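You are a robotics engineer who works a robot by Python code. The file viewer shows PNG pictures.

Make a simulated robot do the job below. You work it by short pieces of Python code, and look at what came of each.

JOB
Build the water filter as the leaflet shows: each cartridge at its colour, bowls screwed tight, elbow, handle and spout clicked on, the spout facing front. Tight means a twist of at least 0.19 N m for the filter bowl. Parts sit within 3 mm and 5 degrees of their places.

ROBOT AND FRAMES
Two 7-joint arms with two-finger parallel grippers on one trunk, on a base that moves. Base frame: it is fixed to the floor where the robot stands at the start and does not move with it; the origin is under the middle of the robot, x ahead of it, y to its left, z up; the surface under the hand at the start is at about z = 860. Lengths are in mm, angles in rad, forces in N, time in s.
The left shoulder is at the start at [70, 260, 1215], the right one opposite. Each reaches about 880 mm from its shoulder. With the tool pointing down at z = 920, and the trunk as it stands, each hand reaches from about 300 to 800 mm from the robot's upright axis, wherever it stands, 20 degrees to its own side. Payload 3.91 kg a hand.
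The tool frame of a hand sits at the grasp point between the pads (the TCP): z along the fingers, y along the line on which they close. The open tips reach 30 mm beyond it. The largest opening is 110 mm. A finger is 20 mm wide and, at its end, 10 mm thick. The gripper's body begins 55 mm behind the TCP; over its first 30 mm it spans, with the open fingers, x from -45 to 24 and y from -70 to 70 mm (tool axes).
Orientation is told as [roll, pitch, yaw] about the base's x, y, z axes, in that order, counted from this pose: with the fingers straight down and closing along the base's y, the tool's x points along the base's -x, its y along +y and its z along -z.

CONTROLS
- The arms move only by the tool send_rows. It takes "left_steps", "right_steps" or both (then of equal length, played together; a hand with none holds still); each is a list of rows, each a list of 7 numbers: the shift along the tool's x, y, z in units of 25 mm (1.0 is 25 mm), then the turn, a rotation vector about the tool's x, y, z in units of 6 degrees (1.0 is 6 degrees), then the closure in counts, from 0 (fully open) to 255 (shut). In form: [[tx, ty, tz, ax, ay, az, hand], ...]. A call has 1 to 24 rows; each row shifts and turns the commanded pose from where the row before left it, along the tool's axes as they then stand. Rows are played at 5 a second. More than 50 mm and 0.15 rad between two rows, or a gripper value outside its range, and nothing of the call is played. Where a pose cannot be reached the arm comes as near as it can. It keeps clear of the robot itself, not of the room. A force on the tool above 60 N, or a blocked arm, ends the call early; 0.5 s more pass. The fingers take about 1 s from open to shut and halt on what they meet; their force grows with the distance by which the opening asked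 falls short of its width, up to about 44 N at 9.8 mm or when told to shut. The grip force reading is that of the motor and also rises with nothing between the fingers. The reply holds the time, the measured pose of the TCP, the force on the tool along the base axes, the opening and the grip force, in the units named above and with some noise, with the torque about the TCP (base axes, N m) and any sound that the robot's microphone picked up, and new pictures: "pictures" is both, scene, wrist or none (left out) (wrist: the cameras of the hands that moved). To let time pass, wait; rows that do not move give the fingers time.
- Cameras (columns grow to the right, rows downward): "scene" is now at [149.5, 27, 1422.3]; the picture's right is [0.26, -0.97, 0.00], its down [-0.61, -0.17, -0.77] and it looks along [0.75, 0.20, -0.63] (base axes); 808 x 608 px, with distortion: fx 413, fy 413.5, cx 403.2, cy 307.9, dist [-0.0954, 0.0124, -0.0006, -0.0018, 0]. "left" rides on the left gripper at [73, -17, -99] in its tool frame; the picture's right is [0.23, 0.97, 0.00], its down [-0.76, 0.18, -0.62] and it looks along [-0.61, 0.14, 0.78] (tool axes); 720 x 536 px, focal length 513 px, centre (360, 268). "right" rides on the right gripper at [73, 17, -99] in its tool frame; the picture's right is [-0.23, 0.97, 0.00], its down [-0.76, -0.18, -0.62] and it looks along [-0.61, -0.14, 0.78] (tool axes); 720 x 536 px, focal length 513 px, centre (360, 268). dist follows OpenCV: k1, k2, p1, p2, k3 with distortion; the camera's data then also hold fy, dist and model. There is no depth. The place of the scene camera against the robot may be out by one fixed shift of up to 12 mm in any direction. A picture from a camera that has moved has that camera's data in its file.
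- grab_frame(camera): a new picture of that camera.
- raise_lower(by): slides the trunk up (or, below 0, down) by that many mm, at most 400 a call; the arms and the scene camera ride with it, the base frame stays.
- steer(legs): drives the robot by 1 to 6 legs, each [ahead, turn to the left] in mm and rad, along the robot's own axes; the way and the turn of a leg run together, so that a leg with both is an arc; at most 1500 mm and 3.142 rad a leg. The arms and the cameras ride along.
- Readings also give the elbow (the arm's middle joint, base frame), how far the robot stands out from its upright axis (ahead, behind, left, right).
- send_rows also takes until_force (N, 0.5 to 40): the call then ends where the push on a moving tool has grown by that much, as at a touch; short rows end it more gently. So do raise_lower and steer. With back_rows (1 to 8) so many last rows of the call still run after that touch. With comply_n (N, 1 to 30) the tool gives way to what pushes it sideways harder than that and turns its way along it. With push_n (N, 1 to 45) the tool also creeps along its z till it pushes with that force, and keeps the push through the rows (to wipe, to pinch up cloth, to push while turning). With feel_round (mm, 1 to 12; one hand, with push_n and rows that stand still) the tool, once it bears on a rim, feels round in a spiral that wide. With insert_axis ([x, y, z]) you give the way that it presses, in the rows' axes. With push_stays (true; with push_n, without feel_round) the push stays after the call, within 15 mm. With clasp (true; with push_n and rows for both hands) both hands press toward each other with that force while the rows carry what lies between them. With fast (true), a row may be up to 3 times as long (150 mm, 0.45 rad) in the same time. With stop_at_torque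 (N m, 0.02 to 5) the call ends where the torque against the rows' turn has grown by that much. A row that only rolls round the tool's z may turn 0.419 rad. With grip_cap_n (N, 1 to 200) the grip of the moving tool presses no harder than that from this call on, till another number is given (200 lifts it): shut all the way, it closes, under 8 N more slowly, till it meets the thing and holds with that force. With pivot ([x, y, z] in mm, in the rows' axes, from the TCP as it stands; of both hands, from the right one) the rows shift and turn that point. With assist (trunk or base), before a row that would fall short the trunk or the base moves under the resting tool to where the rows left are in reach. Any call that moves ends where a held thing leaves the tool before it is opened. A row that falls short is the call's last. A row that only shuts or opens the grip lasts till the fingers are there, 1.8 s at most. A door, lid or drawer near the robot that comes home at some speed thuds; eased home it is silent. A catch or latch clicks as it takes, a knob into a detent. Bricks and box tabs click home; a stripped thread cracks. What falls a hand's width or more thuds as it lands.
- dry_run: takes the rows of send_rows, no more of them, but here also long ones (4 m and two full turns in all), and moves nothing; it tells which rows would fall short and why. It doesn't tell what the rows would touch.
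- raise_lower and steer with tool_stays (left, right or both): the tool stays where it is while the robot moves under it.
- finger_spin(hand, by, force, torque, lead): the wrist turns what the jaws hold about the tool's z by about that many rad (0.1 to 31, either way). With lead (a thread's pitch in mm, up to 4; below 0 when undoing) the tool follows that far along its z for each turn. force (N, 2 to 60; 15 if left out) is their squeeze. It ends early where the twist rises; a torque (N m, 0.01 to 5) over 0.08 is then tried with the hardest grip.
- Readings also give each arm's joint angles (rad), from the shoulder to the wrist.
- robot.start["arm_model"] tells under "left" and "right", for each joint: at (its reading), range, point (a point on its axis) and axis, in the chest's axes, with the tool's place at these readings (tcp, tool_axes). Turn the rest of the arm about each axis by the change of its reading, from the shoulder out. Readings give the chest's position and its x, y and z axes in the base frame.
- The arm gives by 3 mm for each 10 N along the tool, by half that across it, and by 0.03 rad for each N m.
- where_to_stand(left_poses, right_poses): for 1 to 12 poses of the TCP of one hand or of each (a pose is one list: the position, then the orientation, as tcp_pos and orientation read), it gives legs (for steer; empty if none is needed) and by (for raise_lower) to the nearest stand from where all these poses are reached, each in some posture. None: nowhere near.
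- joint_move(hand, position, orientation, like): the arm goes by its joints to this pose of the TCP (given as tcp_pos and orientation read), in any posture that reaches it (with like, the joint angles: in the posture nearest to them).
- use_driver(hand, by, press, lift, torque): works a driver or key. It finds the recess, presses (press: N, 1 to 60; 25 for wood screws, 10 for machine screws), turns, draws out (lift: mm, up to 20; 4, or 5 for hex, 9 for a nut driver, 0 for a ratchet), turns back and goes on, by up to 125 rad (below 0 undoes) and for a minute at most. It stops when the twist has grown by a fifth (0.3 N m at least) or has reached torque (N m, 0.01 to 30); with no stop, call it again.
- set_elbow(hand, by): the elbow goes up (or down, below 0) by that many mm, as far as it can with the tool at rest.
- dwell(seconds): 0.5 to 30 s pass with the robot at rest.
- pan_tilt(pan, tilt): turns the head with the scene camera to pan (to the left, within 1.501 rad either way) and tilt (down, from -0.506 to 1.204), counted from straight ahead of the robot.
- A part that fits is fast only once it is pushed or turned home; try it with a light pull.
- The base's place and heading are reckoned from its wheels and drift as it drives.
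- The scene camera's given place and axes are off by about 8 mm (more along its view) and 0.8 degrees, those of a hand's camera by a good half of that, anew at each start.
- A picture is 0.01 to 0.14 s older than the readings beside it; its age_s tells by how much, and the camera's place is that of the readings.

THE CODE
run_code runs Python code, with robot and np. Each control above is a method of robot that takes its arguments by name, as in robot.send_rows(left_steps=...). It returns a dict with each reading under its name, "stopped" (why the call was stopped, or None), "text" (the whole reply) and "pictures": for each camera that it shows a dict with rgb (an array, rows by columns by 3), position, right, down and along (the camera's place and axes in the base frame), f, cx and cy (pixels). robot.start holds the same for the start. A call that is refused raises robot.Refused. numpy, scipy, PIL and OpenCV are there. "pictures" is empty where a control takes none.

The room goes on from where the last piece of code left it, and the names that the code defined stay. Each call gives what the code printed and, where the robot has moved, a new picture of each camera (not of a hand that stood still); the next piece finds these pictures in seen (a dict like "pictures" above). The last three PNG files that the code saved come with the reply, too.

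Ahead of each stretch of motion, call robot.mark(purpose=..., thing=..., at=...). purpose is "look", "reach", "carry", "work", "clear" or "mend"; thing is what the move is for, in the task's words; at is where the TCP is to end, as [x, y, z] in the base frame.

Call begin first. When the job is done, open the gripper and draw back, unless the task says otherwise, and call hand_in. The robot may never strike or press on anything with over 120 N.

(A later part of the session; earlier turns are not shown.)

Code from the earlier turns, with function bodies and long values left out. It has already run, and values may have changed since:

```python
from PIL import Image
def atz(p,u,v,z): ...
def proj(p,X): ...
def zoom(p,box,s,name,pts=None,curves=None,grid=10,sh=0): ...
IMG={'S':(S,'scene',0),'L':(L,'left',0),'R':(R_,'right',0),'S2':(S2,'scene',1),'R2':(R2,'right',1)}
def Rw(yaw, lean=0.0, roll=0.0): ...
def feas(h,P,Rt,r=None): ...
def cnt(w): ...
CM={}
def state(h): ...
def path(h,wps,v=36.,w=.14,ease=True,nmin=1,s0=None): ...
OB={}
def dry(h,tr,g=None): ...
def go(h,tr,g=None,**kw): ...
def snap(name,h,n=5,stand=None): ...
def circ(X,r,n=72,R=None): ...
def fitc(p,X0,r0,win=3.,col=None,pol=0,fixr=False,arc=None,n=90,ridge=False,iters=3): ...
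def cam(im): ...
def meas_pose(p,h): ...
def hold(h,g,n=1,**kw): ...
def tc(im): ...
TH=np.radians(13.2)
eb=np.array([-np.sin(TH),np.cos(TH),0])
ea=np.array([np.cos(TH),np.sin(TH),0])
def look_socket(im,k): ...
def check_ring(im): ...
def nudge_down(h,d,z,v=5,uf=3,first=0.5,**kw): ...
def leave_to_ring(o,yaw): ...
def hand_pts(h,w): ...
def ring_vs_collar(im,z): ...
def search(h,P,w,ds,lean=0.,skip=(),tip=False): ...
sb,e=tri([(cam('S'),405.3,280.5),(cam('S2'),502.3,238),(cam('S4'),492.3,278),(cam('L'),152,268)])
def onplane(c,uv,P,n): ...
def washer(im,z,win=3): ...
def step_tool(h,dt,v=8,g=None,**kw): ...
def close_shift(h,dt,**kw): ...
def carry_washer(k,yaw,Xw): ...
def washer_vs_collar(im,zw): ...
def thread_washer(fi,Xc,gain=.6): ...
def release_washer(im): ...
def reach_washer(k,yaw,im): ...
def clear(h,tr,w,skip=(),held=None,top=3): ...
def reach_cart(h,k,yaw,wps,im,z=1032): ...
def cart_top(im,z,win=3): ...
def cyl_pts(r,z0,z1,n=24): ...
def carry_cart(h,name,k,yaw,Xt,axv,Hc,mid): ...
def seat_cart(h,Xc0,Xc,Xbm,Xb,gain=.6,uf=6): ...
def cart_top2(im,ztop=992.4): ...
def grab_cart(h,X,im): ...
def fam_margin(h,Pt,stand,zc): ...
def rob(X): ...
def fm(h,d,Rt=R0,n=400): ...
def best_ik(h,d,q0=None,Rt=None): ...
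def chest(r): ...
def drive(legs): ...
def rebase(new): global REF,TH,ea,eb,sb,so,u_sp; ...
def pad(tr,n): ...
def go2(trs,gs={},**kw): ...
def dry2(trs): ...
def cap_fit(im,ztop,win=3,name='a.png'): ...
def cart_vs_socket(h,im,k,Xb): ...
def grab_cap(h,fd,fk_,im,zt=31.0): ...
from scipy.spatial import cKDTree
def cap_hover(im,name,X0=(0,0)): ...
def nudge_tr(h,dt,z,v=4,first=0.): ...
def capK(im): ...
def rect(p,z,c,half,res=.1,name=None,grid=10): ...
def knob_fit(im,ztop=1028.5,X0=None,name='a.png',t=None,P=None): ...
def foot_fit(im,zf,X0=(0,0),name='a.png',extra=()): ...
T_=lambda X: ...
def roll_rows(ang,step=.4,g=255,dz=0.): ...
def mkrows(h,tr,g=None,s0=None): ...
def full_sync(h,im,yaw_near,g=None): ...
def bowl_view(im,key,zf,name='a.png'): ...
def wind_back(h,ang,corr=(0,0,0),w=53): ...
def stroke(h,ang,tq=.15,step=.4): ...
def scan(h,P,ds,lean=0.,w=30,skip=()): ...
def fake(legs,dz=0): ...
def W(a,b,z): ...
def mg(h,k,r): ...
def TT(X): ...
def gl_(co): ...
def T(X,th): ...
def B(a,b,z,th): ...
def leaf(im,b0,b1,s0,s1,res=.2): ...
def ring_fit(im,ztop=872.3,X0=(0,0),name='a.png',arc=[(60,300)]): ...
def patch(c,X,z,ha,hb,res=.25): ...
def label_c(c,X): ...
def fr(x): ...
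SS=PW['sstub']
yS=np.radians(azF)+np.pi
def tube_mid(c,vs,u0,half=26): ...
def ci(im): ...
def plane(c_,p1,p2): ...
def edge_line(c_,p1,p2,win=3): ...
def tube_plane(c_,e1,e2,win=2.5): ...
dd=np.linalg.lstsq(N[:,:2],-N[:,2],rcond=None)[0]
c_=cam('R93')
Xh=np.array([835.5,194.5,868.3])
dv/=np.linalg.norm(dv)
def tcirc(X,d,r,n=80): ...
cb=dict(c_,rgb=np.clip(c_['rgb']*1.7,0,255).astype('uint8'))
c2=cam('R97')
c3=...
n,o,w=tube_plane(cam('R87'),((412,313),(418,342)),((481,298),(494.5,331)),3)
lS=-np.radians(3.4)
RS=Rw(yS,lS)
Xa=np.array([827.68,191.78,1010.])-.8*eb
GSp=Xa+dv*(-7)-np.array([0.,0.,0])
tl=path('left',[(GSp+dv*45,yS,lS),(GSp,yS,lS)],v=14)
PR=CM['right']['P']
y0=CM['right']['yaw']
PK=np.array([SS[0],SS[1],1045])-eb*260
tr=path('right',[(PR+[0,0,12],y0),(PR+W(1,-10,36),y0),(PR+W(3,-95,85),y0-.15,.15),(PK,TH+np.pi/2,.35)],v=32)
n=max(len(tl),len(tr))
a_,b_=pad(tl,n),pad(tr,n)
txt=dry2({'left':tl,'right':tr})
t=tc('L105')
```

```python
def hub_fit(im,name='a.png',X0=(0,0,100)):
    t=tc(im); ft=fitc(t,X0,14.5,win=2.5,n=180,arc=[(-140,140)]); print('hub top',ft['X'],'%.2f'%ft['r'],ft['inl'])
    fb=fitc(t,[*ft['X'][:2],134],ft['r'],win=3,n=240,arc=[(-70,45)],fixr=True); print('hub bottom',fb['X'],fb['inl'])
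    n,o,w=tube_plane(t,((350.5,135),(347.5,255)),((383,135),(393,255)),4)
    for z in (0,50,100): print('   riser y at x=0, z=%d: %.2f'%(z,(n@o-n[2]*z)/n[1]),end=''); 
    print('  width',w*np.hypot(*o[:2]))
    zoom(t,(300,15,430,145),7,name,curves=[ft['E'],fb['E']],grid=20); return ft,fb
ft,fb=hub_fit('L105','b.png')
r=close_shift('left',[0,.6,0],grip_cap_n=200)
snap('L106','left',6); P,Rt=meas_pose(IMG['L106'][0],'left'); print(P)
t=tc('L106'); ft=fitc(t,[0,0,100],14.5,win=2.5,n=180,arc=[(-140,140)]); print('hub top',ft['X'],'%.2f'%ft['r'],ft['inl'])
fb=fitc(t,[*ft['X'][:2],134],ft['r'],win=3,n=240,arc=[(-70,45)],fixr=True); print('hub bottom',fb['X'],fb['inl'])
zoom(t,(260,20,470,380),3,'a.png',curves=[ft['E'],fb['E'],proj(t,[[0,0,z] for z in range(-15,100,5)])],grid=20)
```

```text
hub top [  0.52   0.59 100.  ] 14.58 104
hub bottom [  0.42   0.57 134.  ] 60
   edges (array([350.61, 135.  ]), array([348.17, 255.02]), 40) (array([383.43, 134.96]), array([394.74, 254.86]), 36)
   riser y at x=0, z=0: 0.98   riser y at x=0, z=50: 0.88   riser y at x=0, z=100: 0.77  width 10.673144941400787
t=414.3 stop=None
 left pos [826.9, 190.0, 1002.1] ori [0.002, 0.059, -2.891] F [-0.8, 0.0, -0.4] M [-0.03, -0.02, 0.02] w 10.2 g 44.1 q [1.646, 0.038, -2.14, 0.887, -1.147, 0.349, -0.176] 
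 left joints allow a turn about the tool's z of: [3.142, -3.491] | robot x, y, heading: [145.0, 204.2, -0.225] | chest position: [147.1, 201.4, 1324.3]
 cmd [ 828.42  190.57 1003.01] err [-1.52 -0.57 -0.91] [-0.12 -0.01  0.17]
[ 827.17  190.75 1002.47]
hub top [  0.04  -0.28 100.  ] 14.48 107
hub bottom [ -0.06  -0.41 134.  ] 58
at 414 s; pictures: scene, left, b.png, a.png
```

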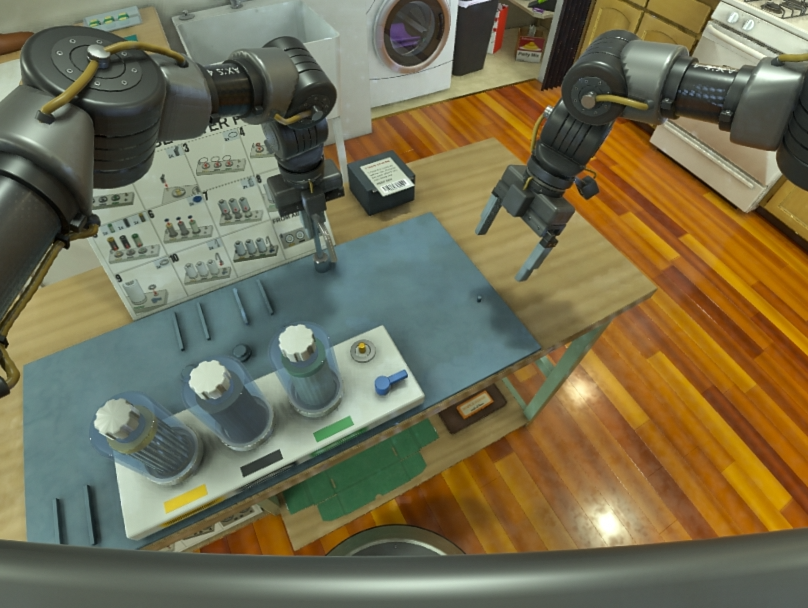

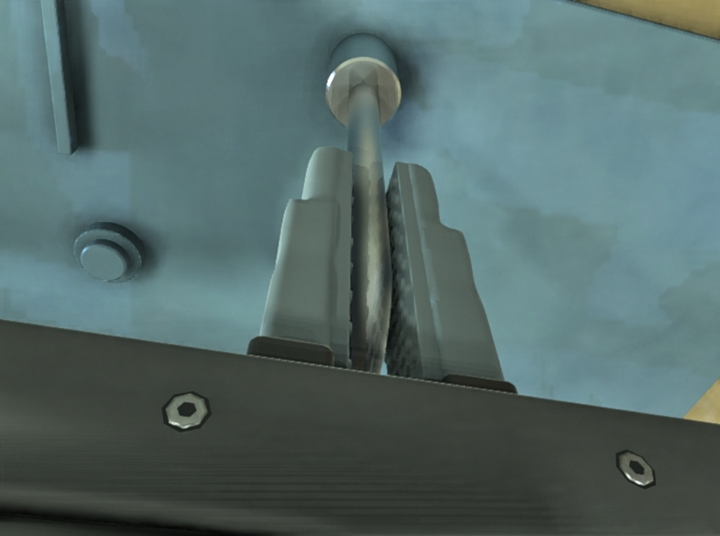

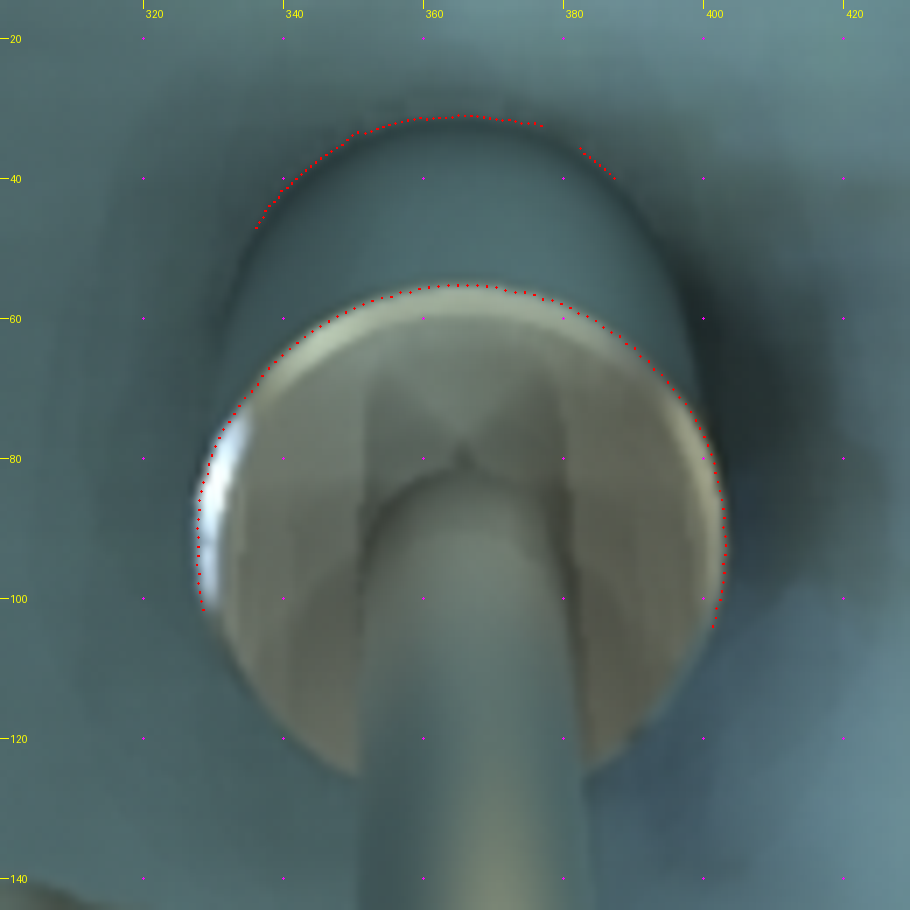

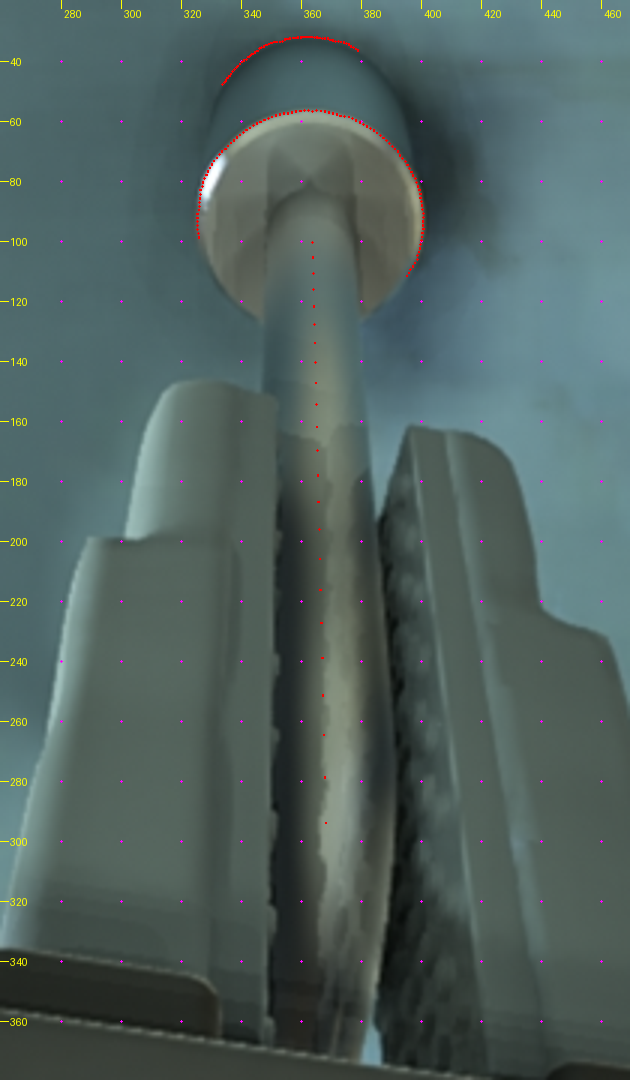

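```python
for k in list(OB):
    if k.startswith('spout'): OB.pop(k)
zSp=133.6; PL=CM['left']['P']
GS=np.array([SS[0]+.6,SS[1]+.4,929+5+zSp])
tl=path('left',[(PL+[0,0,28],yS,lS),(PL+[-10,-2,68],yS,lS*.6),(GS+ea*25+[0,0,14],yS,0.),(GS,yS,0.)],v=26)
heldS=np.vstack([cyl_pts(14.5,100,134),[[-s_,y,z] for s_,z in((15,-30),(45,-44),(75,-38),(101,-15),(107,5),(95,5)) for y in(-6,6)]])
print(len(tl),clear('left',tl,11,held=heldS,top=5)); txt=dry('left',tl); print(txt); assert 'every row' in txt
b_=state('right'); print(min(int(cKDTree(s[:3]+hand_pts('left',11)@Rw(*s[3:]).T).query(b_[:3]+hand_pts('right',100)@Rw(*b_[3:]).T)[0].min()) for s in tl))
robot.mark(purpose='carry',thing='spout',at=[float(SS[0]),float(SS[1]),910+zSp])
r=go('left',tl)
snap('L107','left',8); snap('R107','right',8); snap('S107','scene',6); P,Rt=meas_pose(IMG['L107'][0],'left'); print(P)
t=tc('L107'); ft=fitc(t,[0,0,100],14.5,win=2.5,n=180,arc=[(-140,140)]); print('hub top',ft['X'],'%.2f'%ft['r'],ft['inl'])
zr=P[2]-910; zoom(t,(295,0,435,140),7,'a.png',curves=[ft['E'],proj(t,circ([0,-.3,zSp],14.5,60)),proj(t,circ([0,0,zr],21,80))],grid=20)
zoom(cam('R107'),(360,230,480,350),8,'b.png',grid=20,sh=.5)
```

```text
13 [('sstub', (5, 12)), ('leaflet', (31, 0)), ('bG', (37, 12)), ('hstub', (49, 12)), ('pGc', (51, 12))]
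every row is in reach
175
t=417.3 stop=None
 left pos [605.6, 151.9, 1066.5] ori [0.001, 0.004, -2.891] F [-0.5, -0.5, -1.6] M [0.03, 0.0, 0.0] w 10.2 g 44.7 q [1.824, 0.122, -1.904, 1.873, -1.211, 0.148, 0.641] 
 left joints allow a turn about the tool's z of: [3.84, -2.269] | robot x, y, heading: [145.0, 204.2, -0.225] | chest position: [147.4, 201.3, 1324.6]
 cmd [ 606.   151.2 1067.6] err [-0.4  0.7 -1.1] [ 0.   -0.24  0.17]
[ 605.76  151.28 1066.98]
hub top [ -0.67   0.12 100.  ] 13.79 83
at 417 s; pictures: scene, left, a.png, b.png
```

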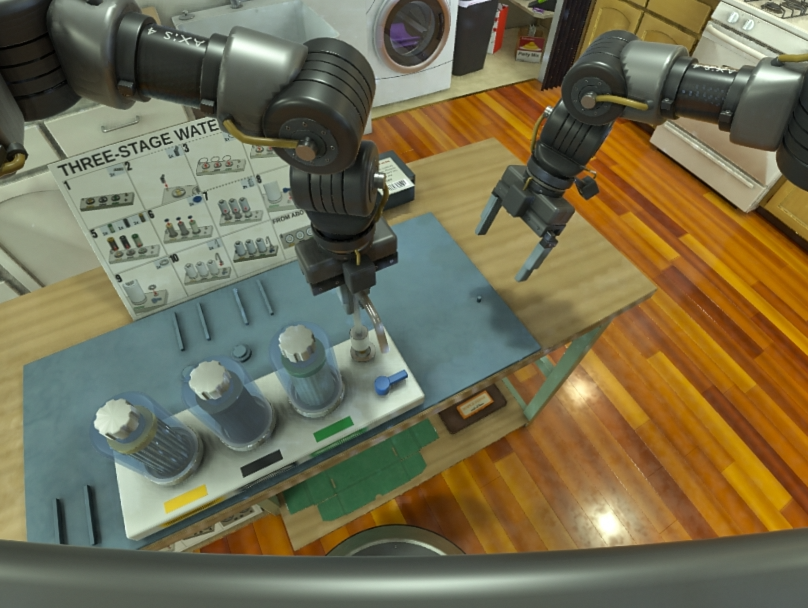

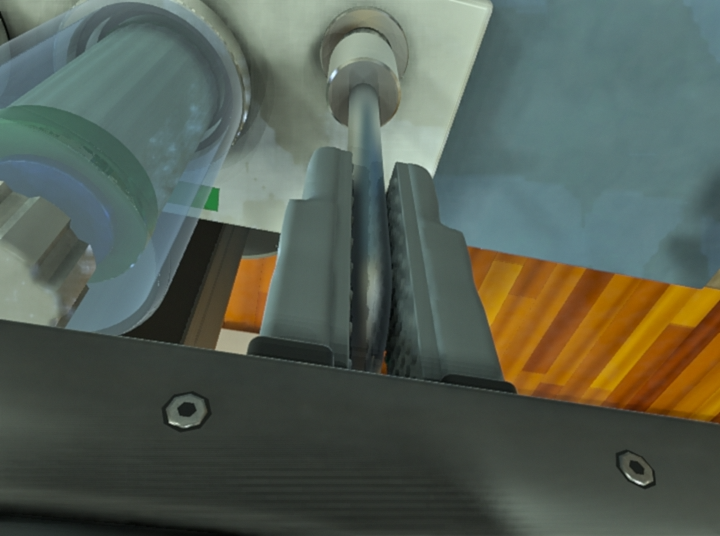

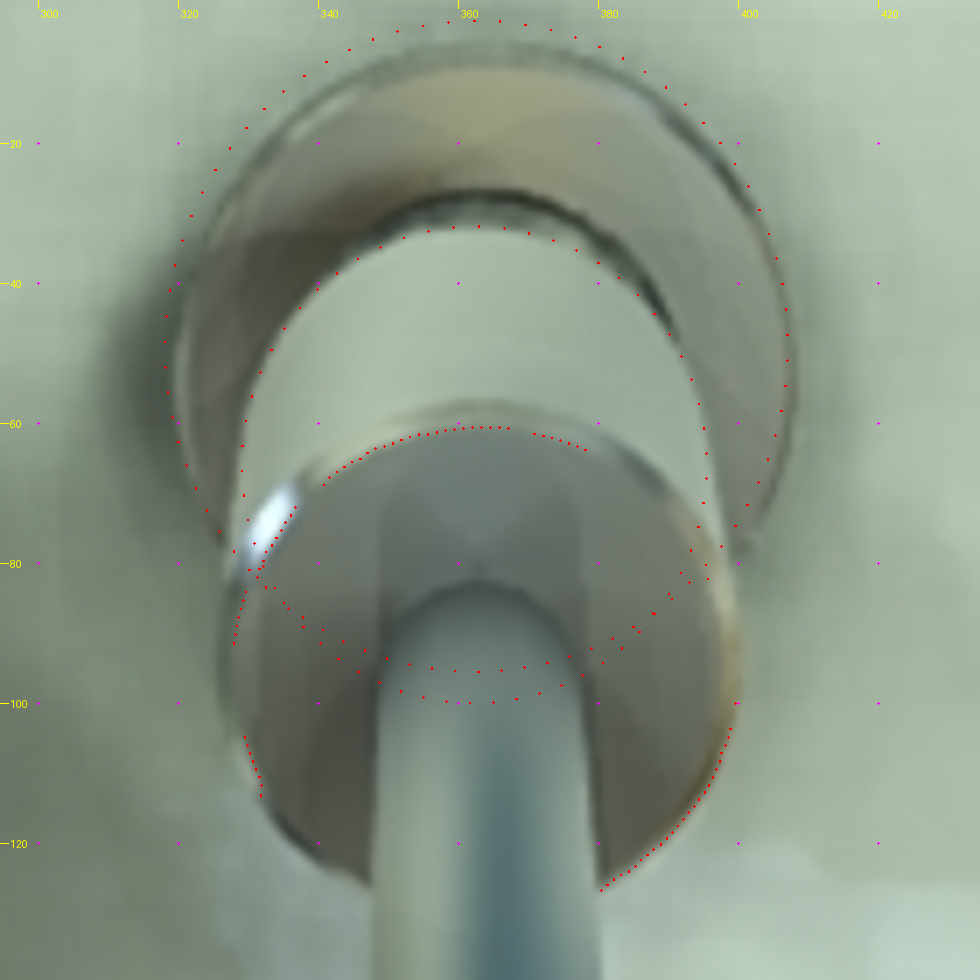

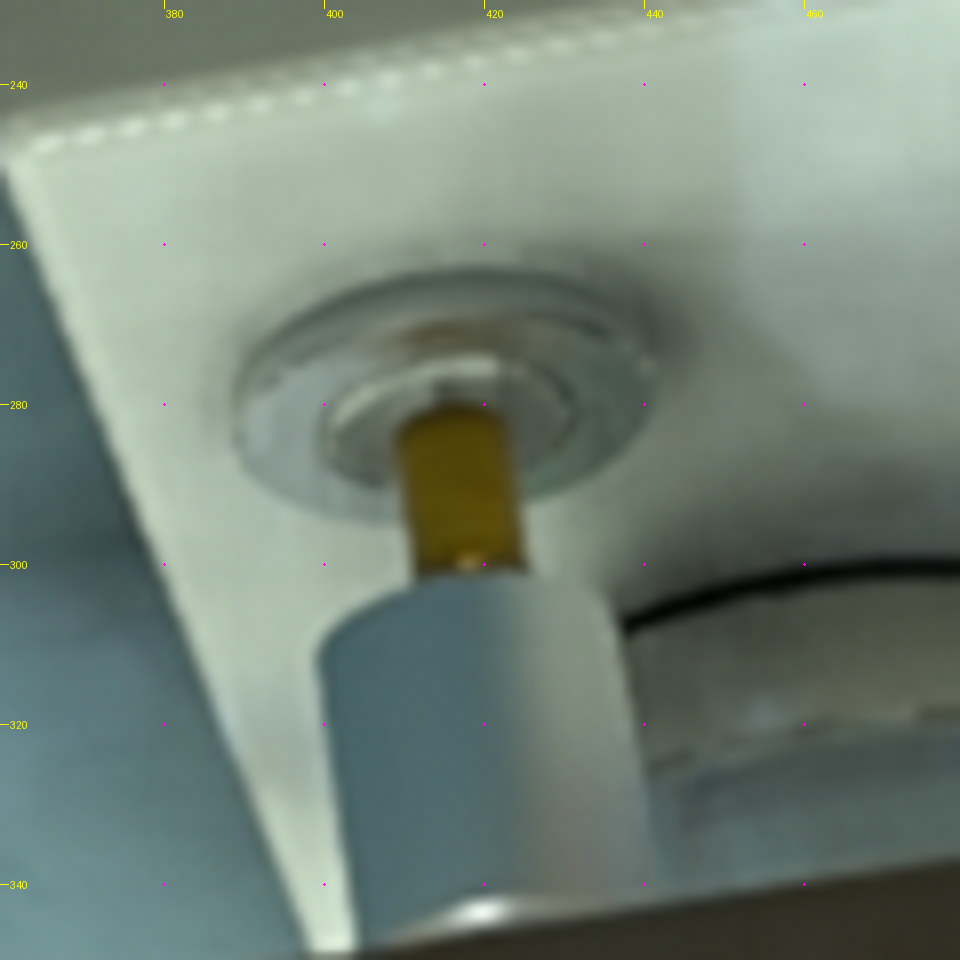

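```python
def side_off(im,stub_e,hub_e):
    c_=cam(im); n1,o,w1=tube_plane(c_,*stub_e,1.5); n2,_,w2=tube_plane(c_,*hub_e,2); n1*=np.sign(n1@ea); n2*=np.sign(n2@ea)
    def a_at(n,z):
        X0=np.array([SS[0],SS[1],z]); return -(n@(X0-o))/(n@ea)
    return n1,n2,a_at
n1,n2,a_at=side_off('R107',(((409,285),(411.3,299)),((423,285),(425.3,299))),(((399.5,314),(403.7,344)),((436.3,308),(441.7,337))))
print('stub a-offset',a_at(n1,920),'tilt',np.degrees(n1[2]),'| hub a-offset at 934/950',a_at(n2,934),a_at(n2,950),'tilt',np.degrees(n2[2]))
t=tc('L107'); fo=fitc(t,[-1,.3,zr+1],21,win=1.5,n=240,arc=[(-115,115)],ridge=.4); print('ring outer',fo['X'],fo['r'],fo['inl'])
fi=fitc(t,[-1,.3,zr],13,win=1.5,n=240,arc=[(-55,45)],ridge=.5,fixr=True); print('gap',fi['X'],fi['inl'])
fb=fitc(t,[0,-.3,zSp],14.5,win=1.,n=240,arc=[(-80,70)],fixr=True,pol=-1); print('hub bottom',fb['X'],fb['inl'])
print('sstub by map in tool',Rt.T@(np.array([SS[0],SS[1],910])-P),'vertical in tool',Rt.T@[0,0,-1])
zoom(t,(295,0,435,140),7,'a.png',curves=[fo['E'],fi['E'],fb['E']],grid=20)
s=cam('S107'); out=np.array([SS[0],SS[1],0])-ea*101; zoom(s,(335,280,415,370),10,'b.png',grid=20,sh=.5,pts=proj(s,[[SS[0],SS[1],z] for z in(910,967,1020)]+[[out[0],out[1],z] for z in (1070,1080,1090)]))
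```

```text
edges (array([409.14, 284.98]), array([410.85, 299.07]), 40) (array([423., 285.]), array([425.3, 299. ]), 40)
   edges (array([399.25, 314.04]), array([403.42, 344.04]), 40) (array([436.57, 307.95]), array([441.7, 337. ]), 40)
stub a-offset -1.037341288446483 tilt -0.5708277952287413 | hub a-offset at 934/950 0.582935013915981 0.49806463730451106 tilt 0.30354567117693365
ring outer [ -2.1    0.76 157.98] 21.231629112470515 123
gap [ -2.33   1.02 156.98] 67
hub bottom [  0.04  -0.34 133.6 ] 91
sstub by map in tool [ -1.14   0.16 156.98] vertical in tool [-0. -0.  1.]
at 417 s; pictures: a.png, b.png
```

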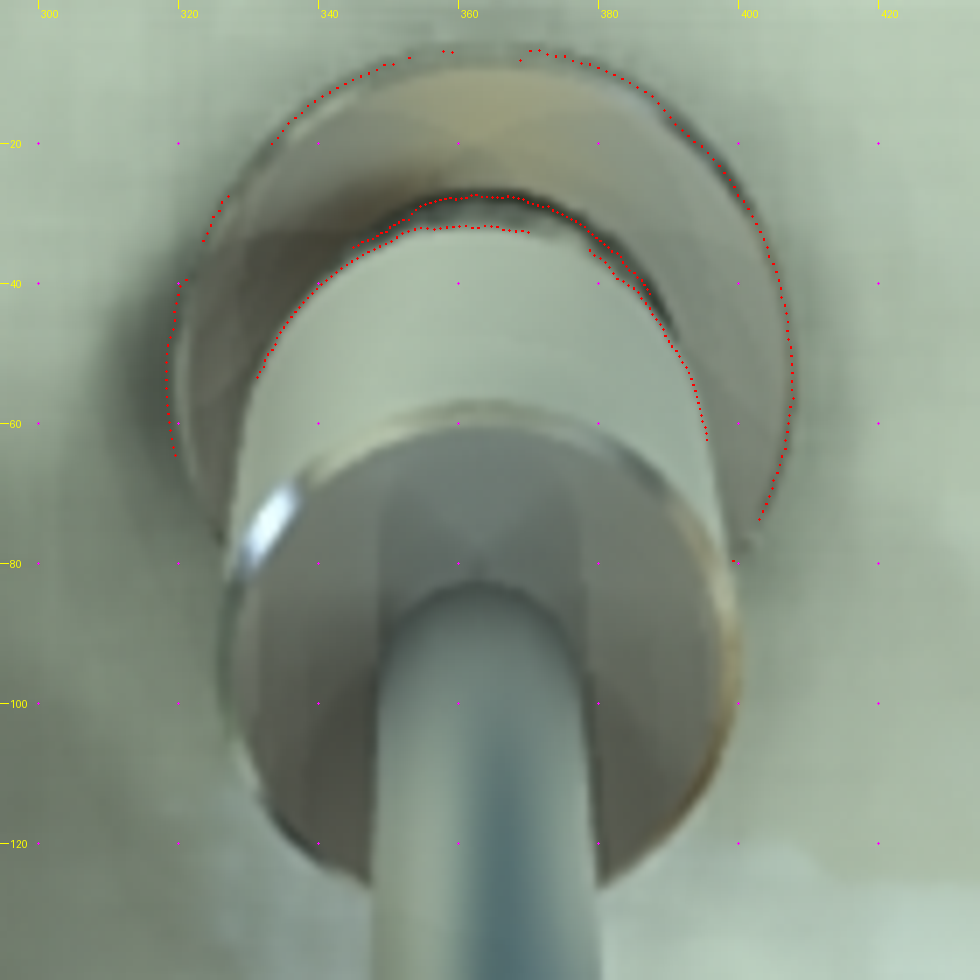

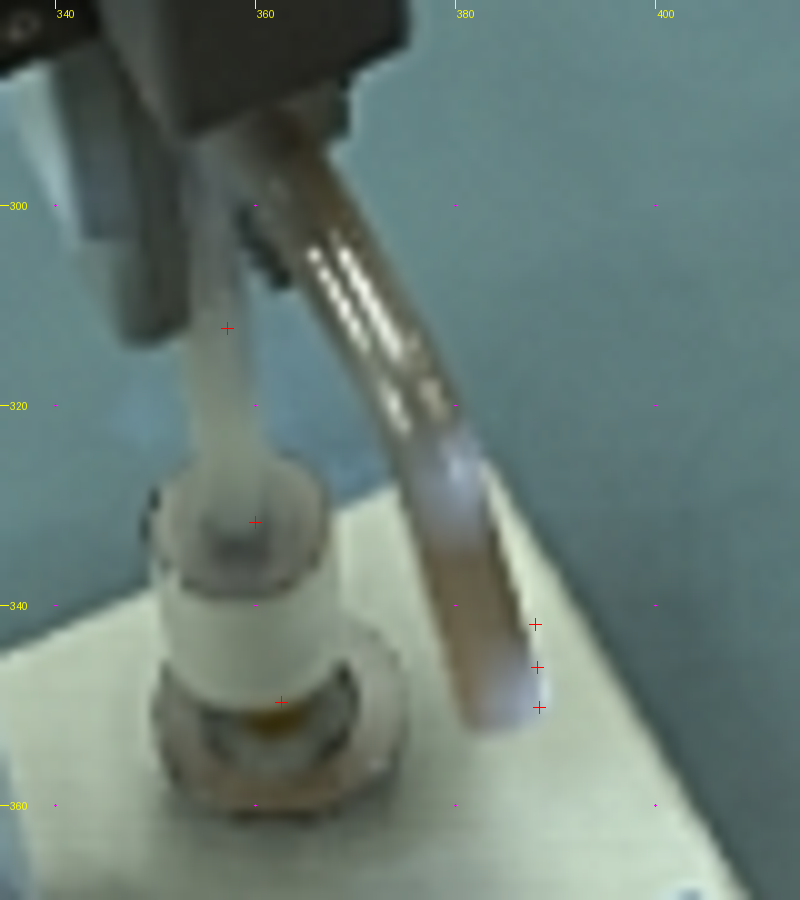

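```python
robot.mark(purpose='work',thing='spout',at=[float(SS[0]),float(SS[1]),910+zSp])
d=-1.3*ea-.8*eb
r=nudge_down('left',d,909.5+zSp,v=3.5,uf=5,first=-.5)
snap('L108','left',6); snap('R108','right',8); P,Rt=meas_pose(IMG['L108'][0],'left'); print(P,'hub bottom z',P[2]-zSp)
t=tc('L108'); zr=P[2]-910; fo=fitc(t,[0,0,zr+1],21,win=1.8,n=240,arc=[(-100,100)],ridge=.4); print('ring outer',fo['X'],fo['r'],fo['inl'])
zoom(t,(295,0,435,140),7,'a.png',curves=[fo['E'],proj(t,circ([0,-.3,zSp],14.5,60))],grid=20)
zoom(cam('R108'),(360,230,480,350),8,'b.png',grid=20,sh=.5)
```

```text
t=419.7 stop=stopped in row 8 (left hand): the force on the tool changed by as much as was asked; the commanded pose now lies on the row's line, as far along as the tool got
 left pos [606.4, 150.5, 1043.7] ori [0.001, 0.002, -2.891] F [1.3, -1.3, -3.2] M [0.0, 0.15, 0.11] w 10.2 g 44.0 q [1.789, 0.11, -1.939, 1.855, -1.182, 0.112, 0.634] 
 left joints allow a turn about the tool's z of: [3.84, -2.443] | robot x, y, heading: [145.0, 204.2, -0.225] | chest position: [147.6, 201.4, 1323.9] | heard: snap | stopped in row 8 (left hand): the force on the tool changed by as much as was asked; the commanded pose now lies on the row's line, as far along as the tool got
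 cmd [ 604.94  150.1  1043.1 ] err [1.46 0.4  0.6 ] [-0.03 -0.13  0.17]
z now 1043.960893807125
[ 605.99  150.11 1044.03] hub bottom z 910.4310117248602
ring outer [  0.21   0.38 135.03] 20.567544130832204 118
at 420 s; pictures: scene, left, a.png, b.png
```

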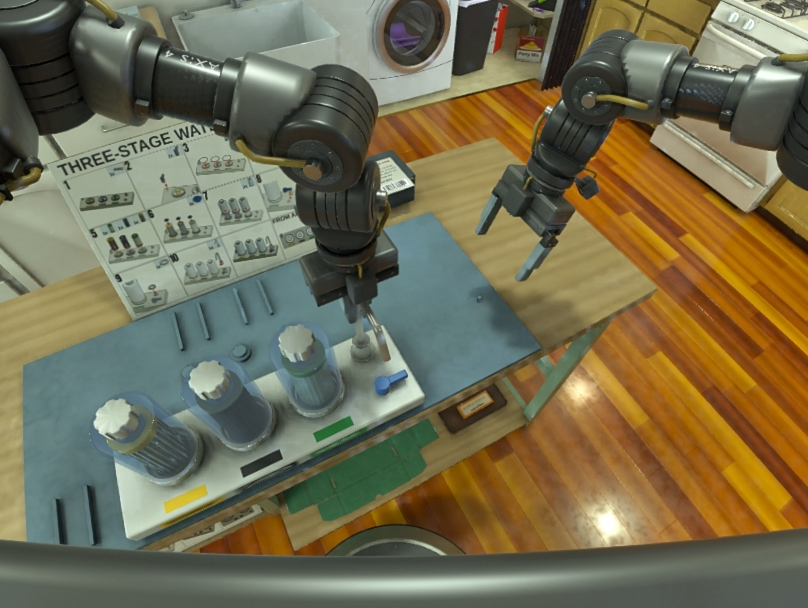

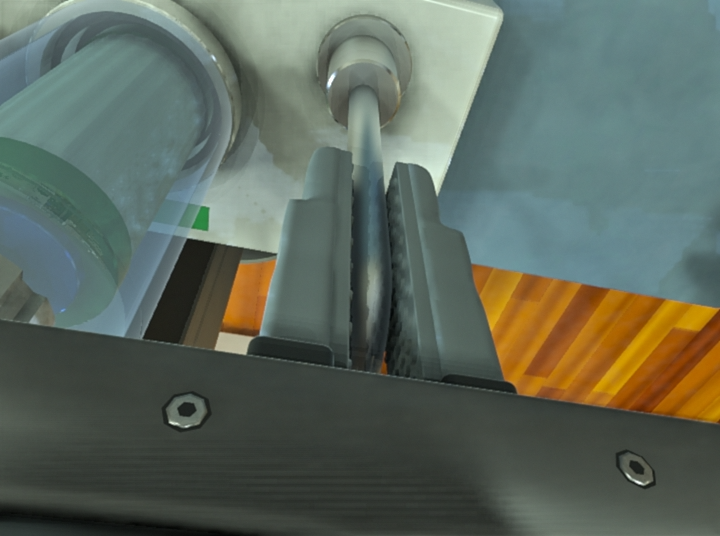

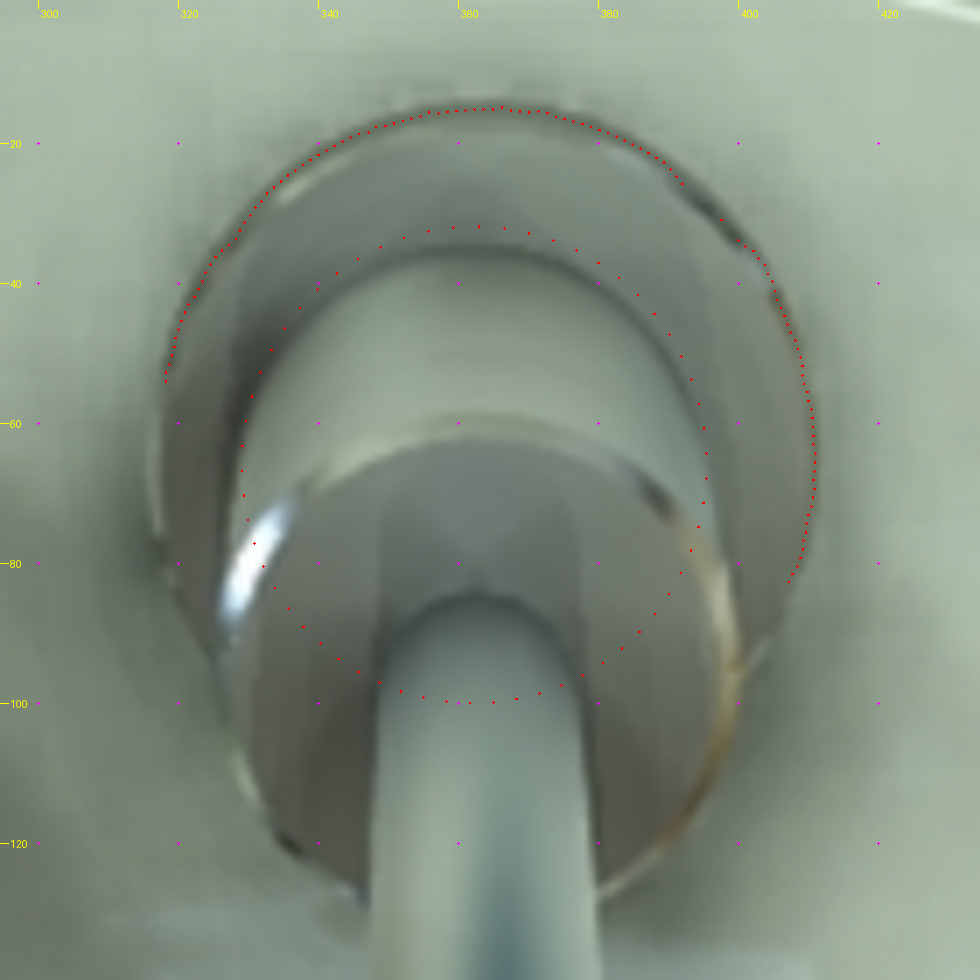

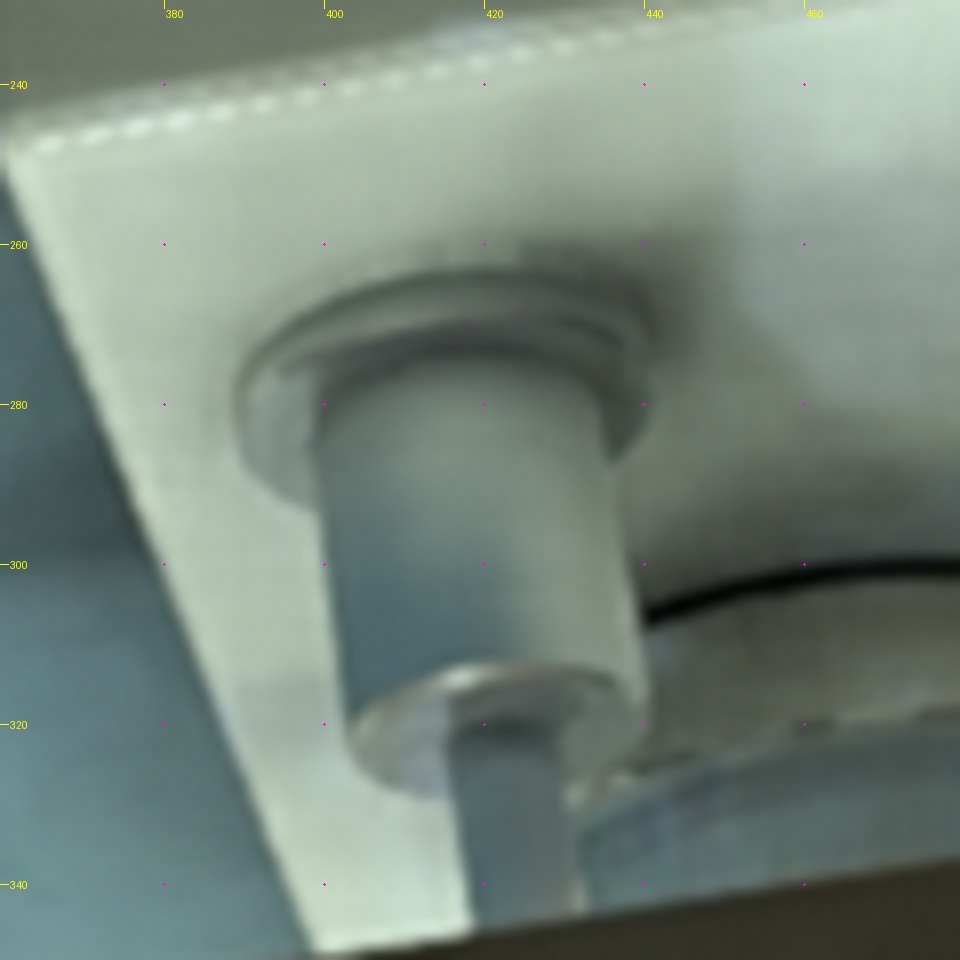

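```python
s=state('left'); s[2]+=2.2
r=go('left',np.array([s,s,s]))
snap('R109','right',8); snap('L109','left',4); print(meas_pose(IMG['L109'][0],'left')[0])
a=zoom(cam('R108'),(375,250,460,345),6,None,grid=20,sh=.5); b=zoom(cam('R109'),(375,250,460,345),6,None,grid=20,sh=.5)
I=Image.new('RGB',(a.width*2,a.height)); I.paste(a,(0,0)); I.paste(b,(a.width,0)); I.save('a.png')
```

```text
t=420.3 stop=None
 left pos [606.5, 150.5, 1043.7] ori [0.001, 0.002, -2.891] F [2.0, -0.8, -8.3] M [0.01, 0.08, 0.04] w 10.2 g 43.7 q [1.789, 0.11, -1.937, 1.857, -1.183, 0.112, 0.635] 
 left joints allow a turn about the tool's z of: [3.84, -2.269] | robot x, y, heading: [145.0, 204.2, -0.225] | chest position: [147.4, 202.5, 1323.3]
 cmd [ 604.94  150.1  1046.16] err [ 1.56  0.4  -2.46] [-0.03 -0.13  0.17]
[ 605.7   150.41 1043.89]
at 420 s; pictures: scene, a.png
```

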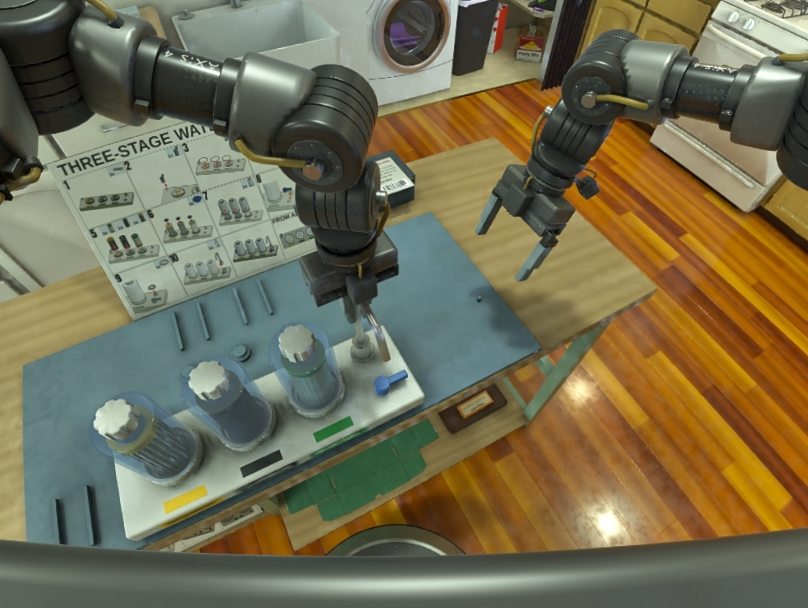

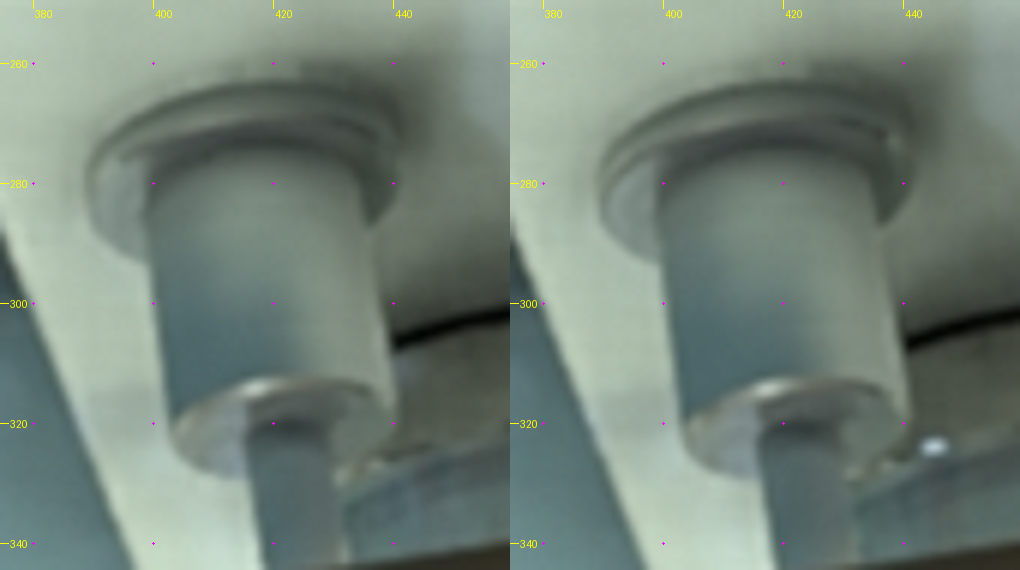

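```python
PL=CM['left']['P']; END=np.array([SS[0],SS[1],1215])+ea*85+eb*25
tl=path('left',[(PL+[0,0,35],yS),(PL+ea*18+[0,0,95],yS),(END,yS)],v=30)
txt=dry('left',tl); print(txt,feas('left',END,Rw(yS))); assert 'every row' in txt
robot.mark(purpose='clear',thing='spout',at=[float(x) for x in END])
r=hold('left',cnt(34))
r=go('left',tl,np.linspace(cnt(34),cnt(100),len(tl)))
snap('L110','left',8); snap('R110','right',8); snap('S110','scene',10)
zoom(cam('S110'),(70,260,450,560),3.2,'a.png',grid=0,sh=.6)
zoom(cam('L110'),(0,0,720,420),1.8,'b.png',grid=40,sh=.4)
```

```text
every row is in reach (array([ 2.27,  0.18, -2.18,  1.73, -1.01,  0.61,  0.41]), np.float64(0.38903990219879514))
t=421.8 stop=None
 left pos [603.7, 150.2, 1043.9] ori [0.0, 0.001, -2.892] F [-0.3, -0.4, 1.1] M [0.0, 0.0, -0.03] w 34.4 g 0.0 q [1.787, 0.11, -1.937, 1.855, -1.183, 0.112, 0.634] 
 left joints allow a turn about the tool's z of: [3.84, -2.443] | robot x, y, heading: [144.9, 204.2, -0.225] | chest position: [146.2, 200.9, 1323.5]
 cmd [ 604.94  150.1  1046.16] err [-1.24  0.1  -2.26] [ 0.01 -0.06  0.11]
t=423.9 stop=None
 left pos [682.8, 198.8, 1215.7] ori [0.008, 0.0, -2.893] F [0.3, 0.1, 0.0] M [0.01, -0.01, 0.0] w 100.1 g 0.1 q [2.157, 0.239, -1.974, 1.698, -1.239, 0.529, 0.337] 
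 left joints allow a turn about the tool's z of: [3.491, -2.618] | robot x, y, heading: [144.9, 204.2, -0.225] | chest position: [146.8, 201.7, 1323.0]
 cmd [ 681.5   196.18 1215.  ] err [1.3  2.62 0.7 ] [-0.44 -0.11  0.06]
at 424 s; pictures: scene, left, a.png, b.png
```

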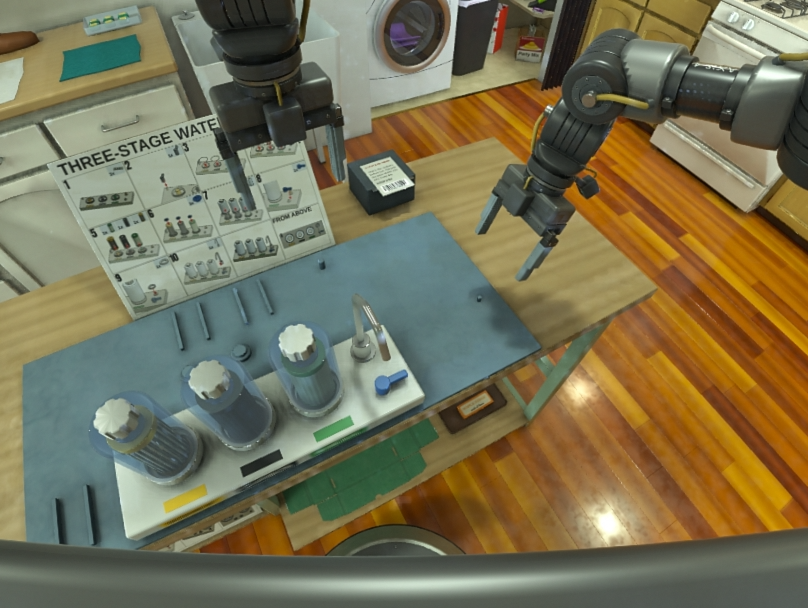

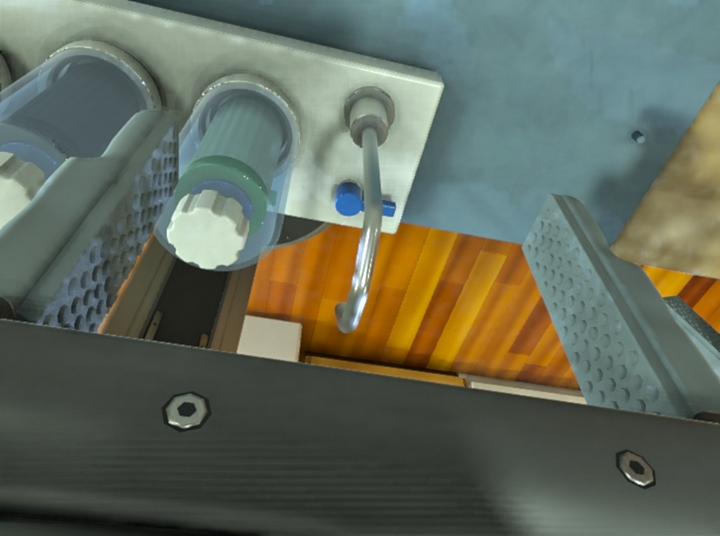

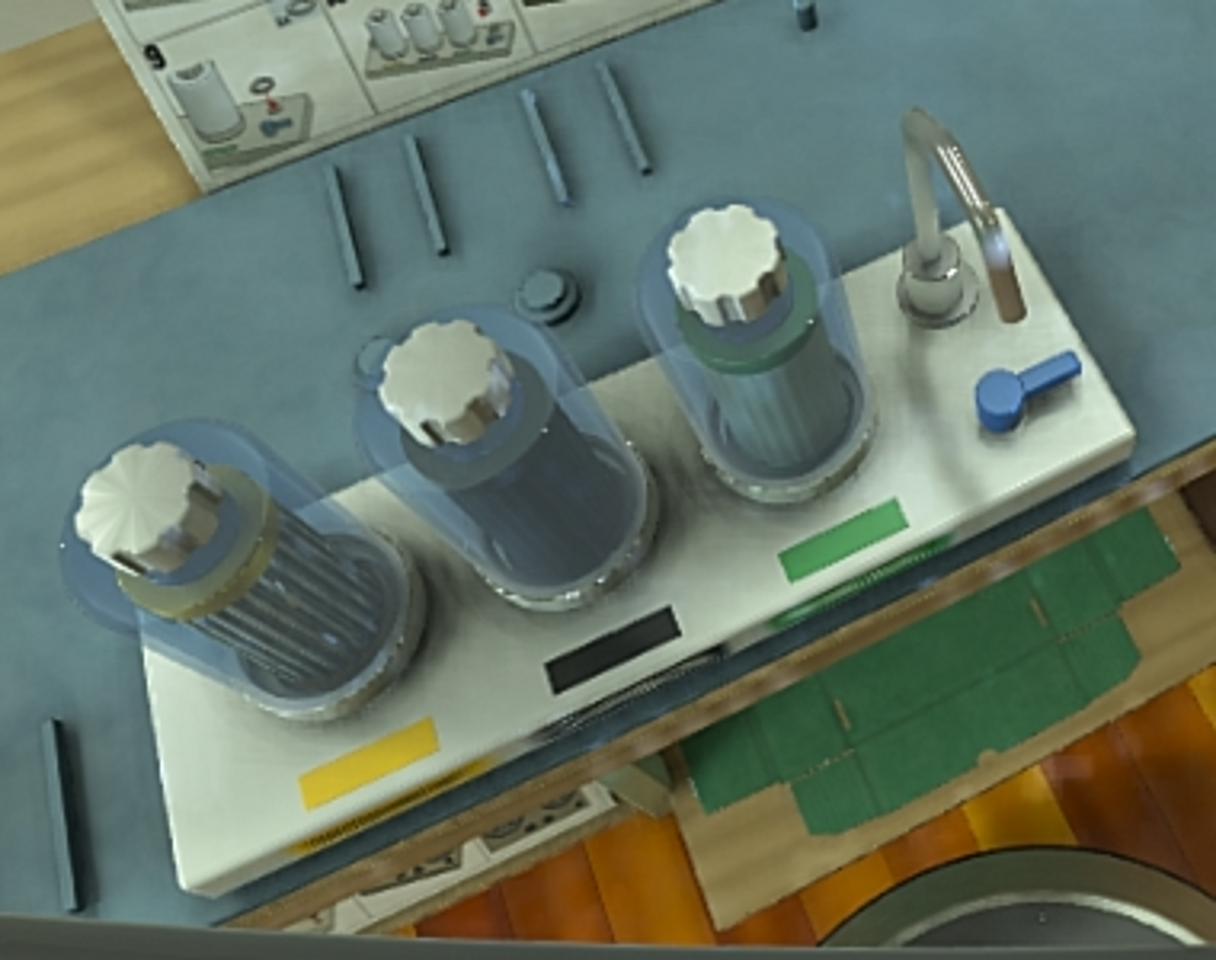

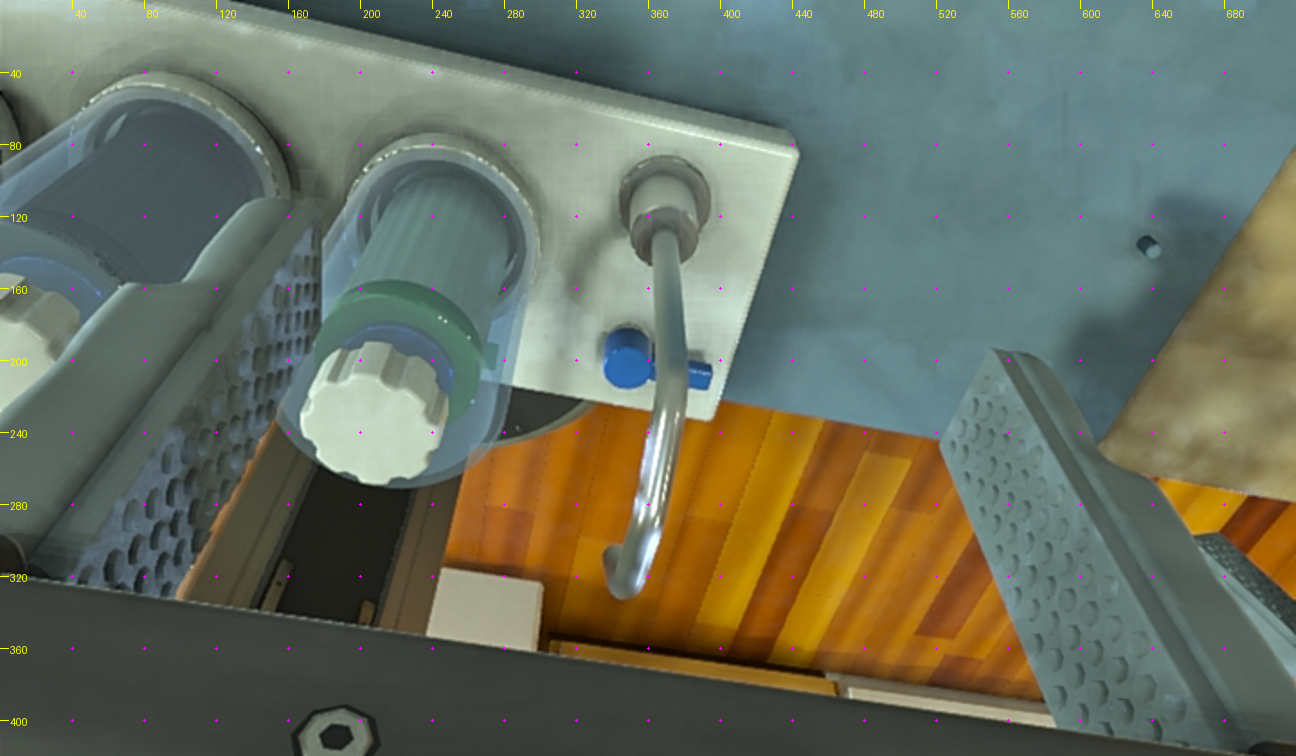

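```python
cL=cam('L110'); cS=cam('S110'); az=lambda d:np.degrees(np.arctan2(d[1],d[0]))
# deck edges in the left picture
e=edge_line(cL,(440,92),(400,222),4); p1,p2=[atz(cL,*q,903) for q in e[:2]]; print('right edge az',az(p1-p2),e[2])
e=edge_line(cL,(150,1),(430,69),4); p1,p2=[atz(cL,*q,870) for q in e[:2]]; print('back edge az',az(p2-p1)+90,e[2])
hubL=fitc(cL,[SS[0],SS[1],944],14.5,win=3,n=120); hubS=fitc(cS,[SS[0],SS[1],944],14.5,win=3,n=60); print(hubL['X'],hubL['r'],hubL['inl'],hubS['X'],hubS['r'],hubS['inl'])
zoom(cL,(310,170,410,345),6,'a.png',grid=20,sh=.5,pts=proj(cL,[hubL['X']-ea*s_+[0,0,z] for s_,z in((0,115),(50,140),(95,120),(95,97))]))
zoom(cS,(340,285,420,405),8,'b.png',grid=20,sh=.5,pts=proj(cS,[hubS['X']-ea*s_+[0,0,z] for s_,z in((0,115),(50,140),(95,120),(95,97))]))
c4=cam('R104'); zoom(c4,(560,50,720,300),4,'c.png',grid=20)
ea_=edge_line(c4,(694,74),(637,190),5); eb_=edge_line(c4,(719,160),(683,215),6); print(ea_,eb_)
for e in(ea_,eb_): p1,p2=[atz(c4,*q,925) for q in e[:2]]; print('lever edge az',az(p1-p2))
e=edge_line(c4,(226,5),(232,190),5); p1,p2=[atz(c4,*q,903) for q in e[:2]]; print('back edge az in same picture',az(p1-p2),e[2])
```

```text
right edge az 14.382617289934712 40
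back edge az 14.269635375648633 40
[605.1  150.52 944.  ] 13.969793924068208 82 [603.65 151.5  944.  ] 14.634681573574813 42
(array([693.23,  73.62]), array([636.28, 189.65]), 32) (array([722.82, 162.5 ]), array([688.28, 218.45]), 35)
lever edge az -75.2957596688932
lever edge az -76.75543084762649
back edge az in same picture -75.78229876939999 40
at 424 s; pictures: a.png, b.png, c.png
```

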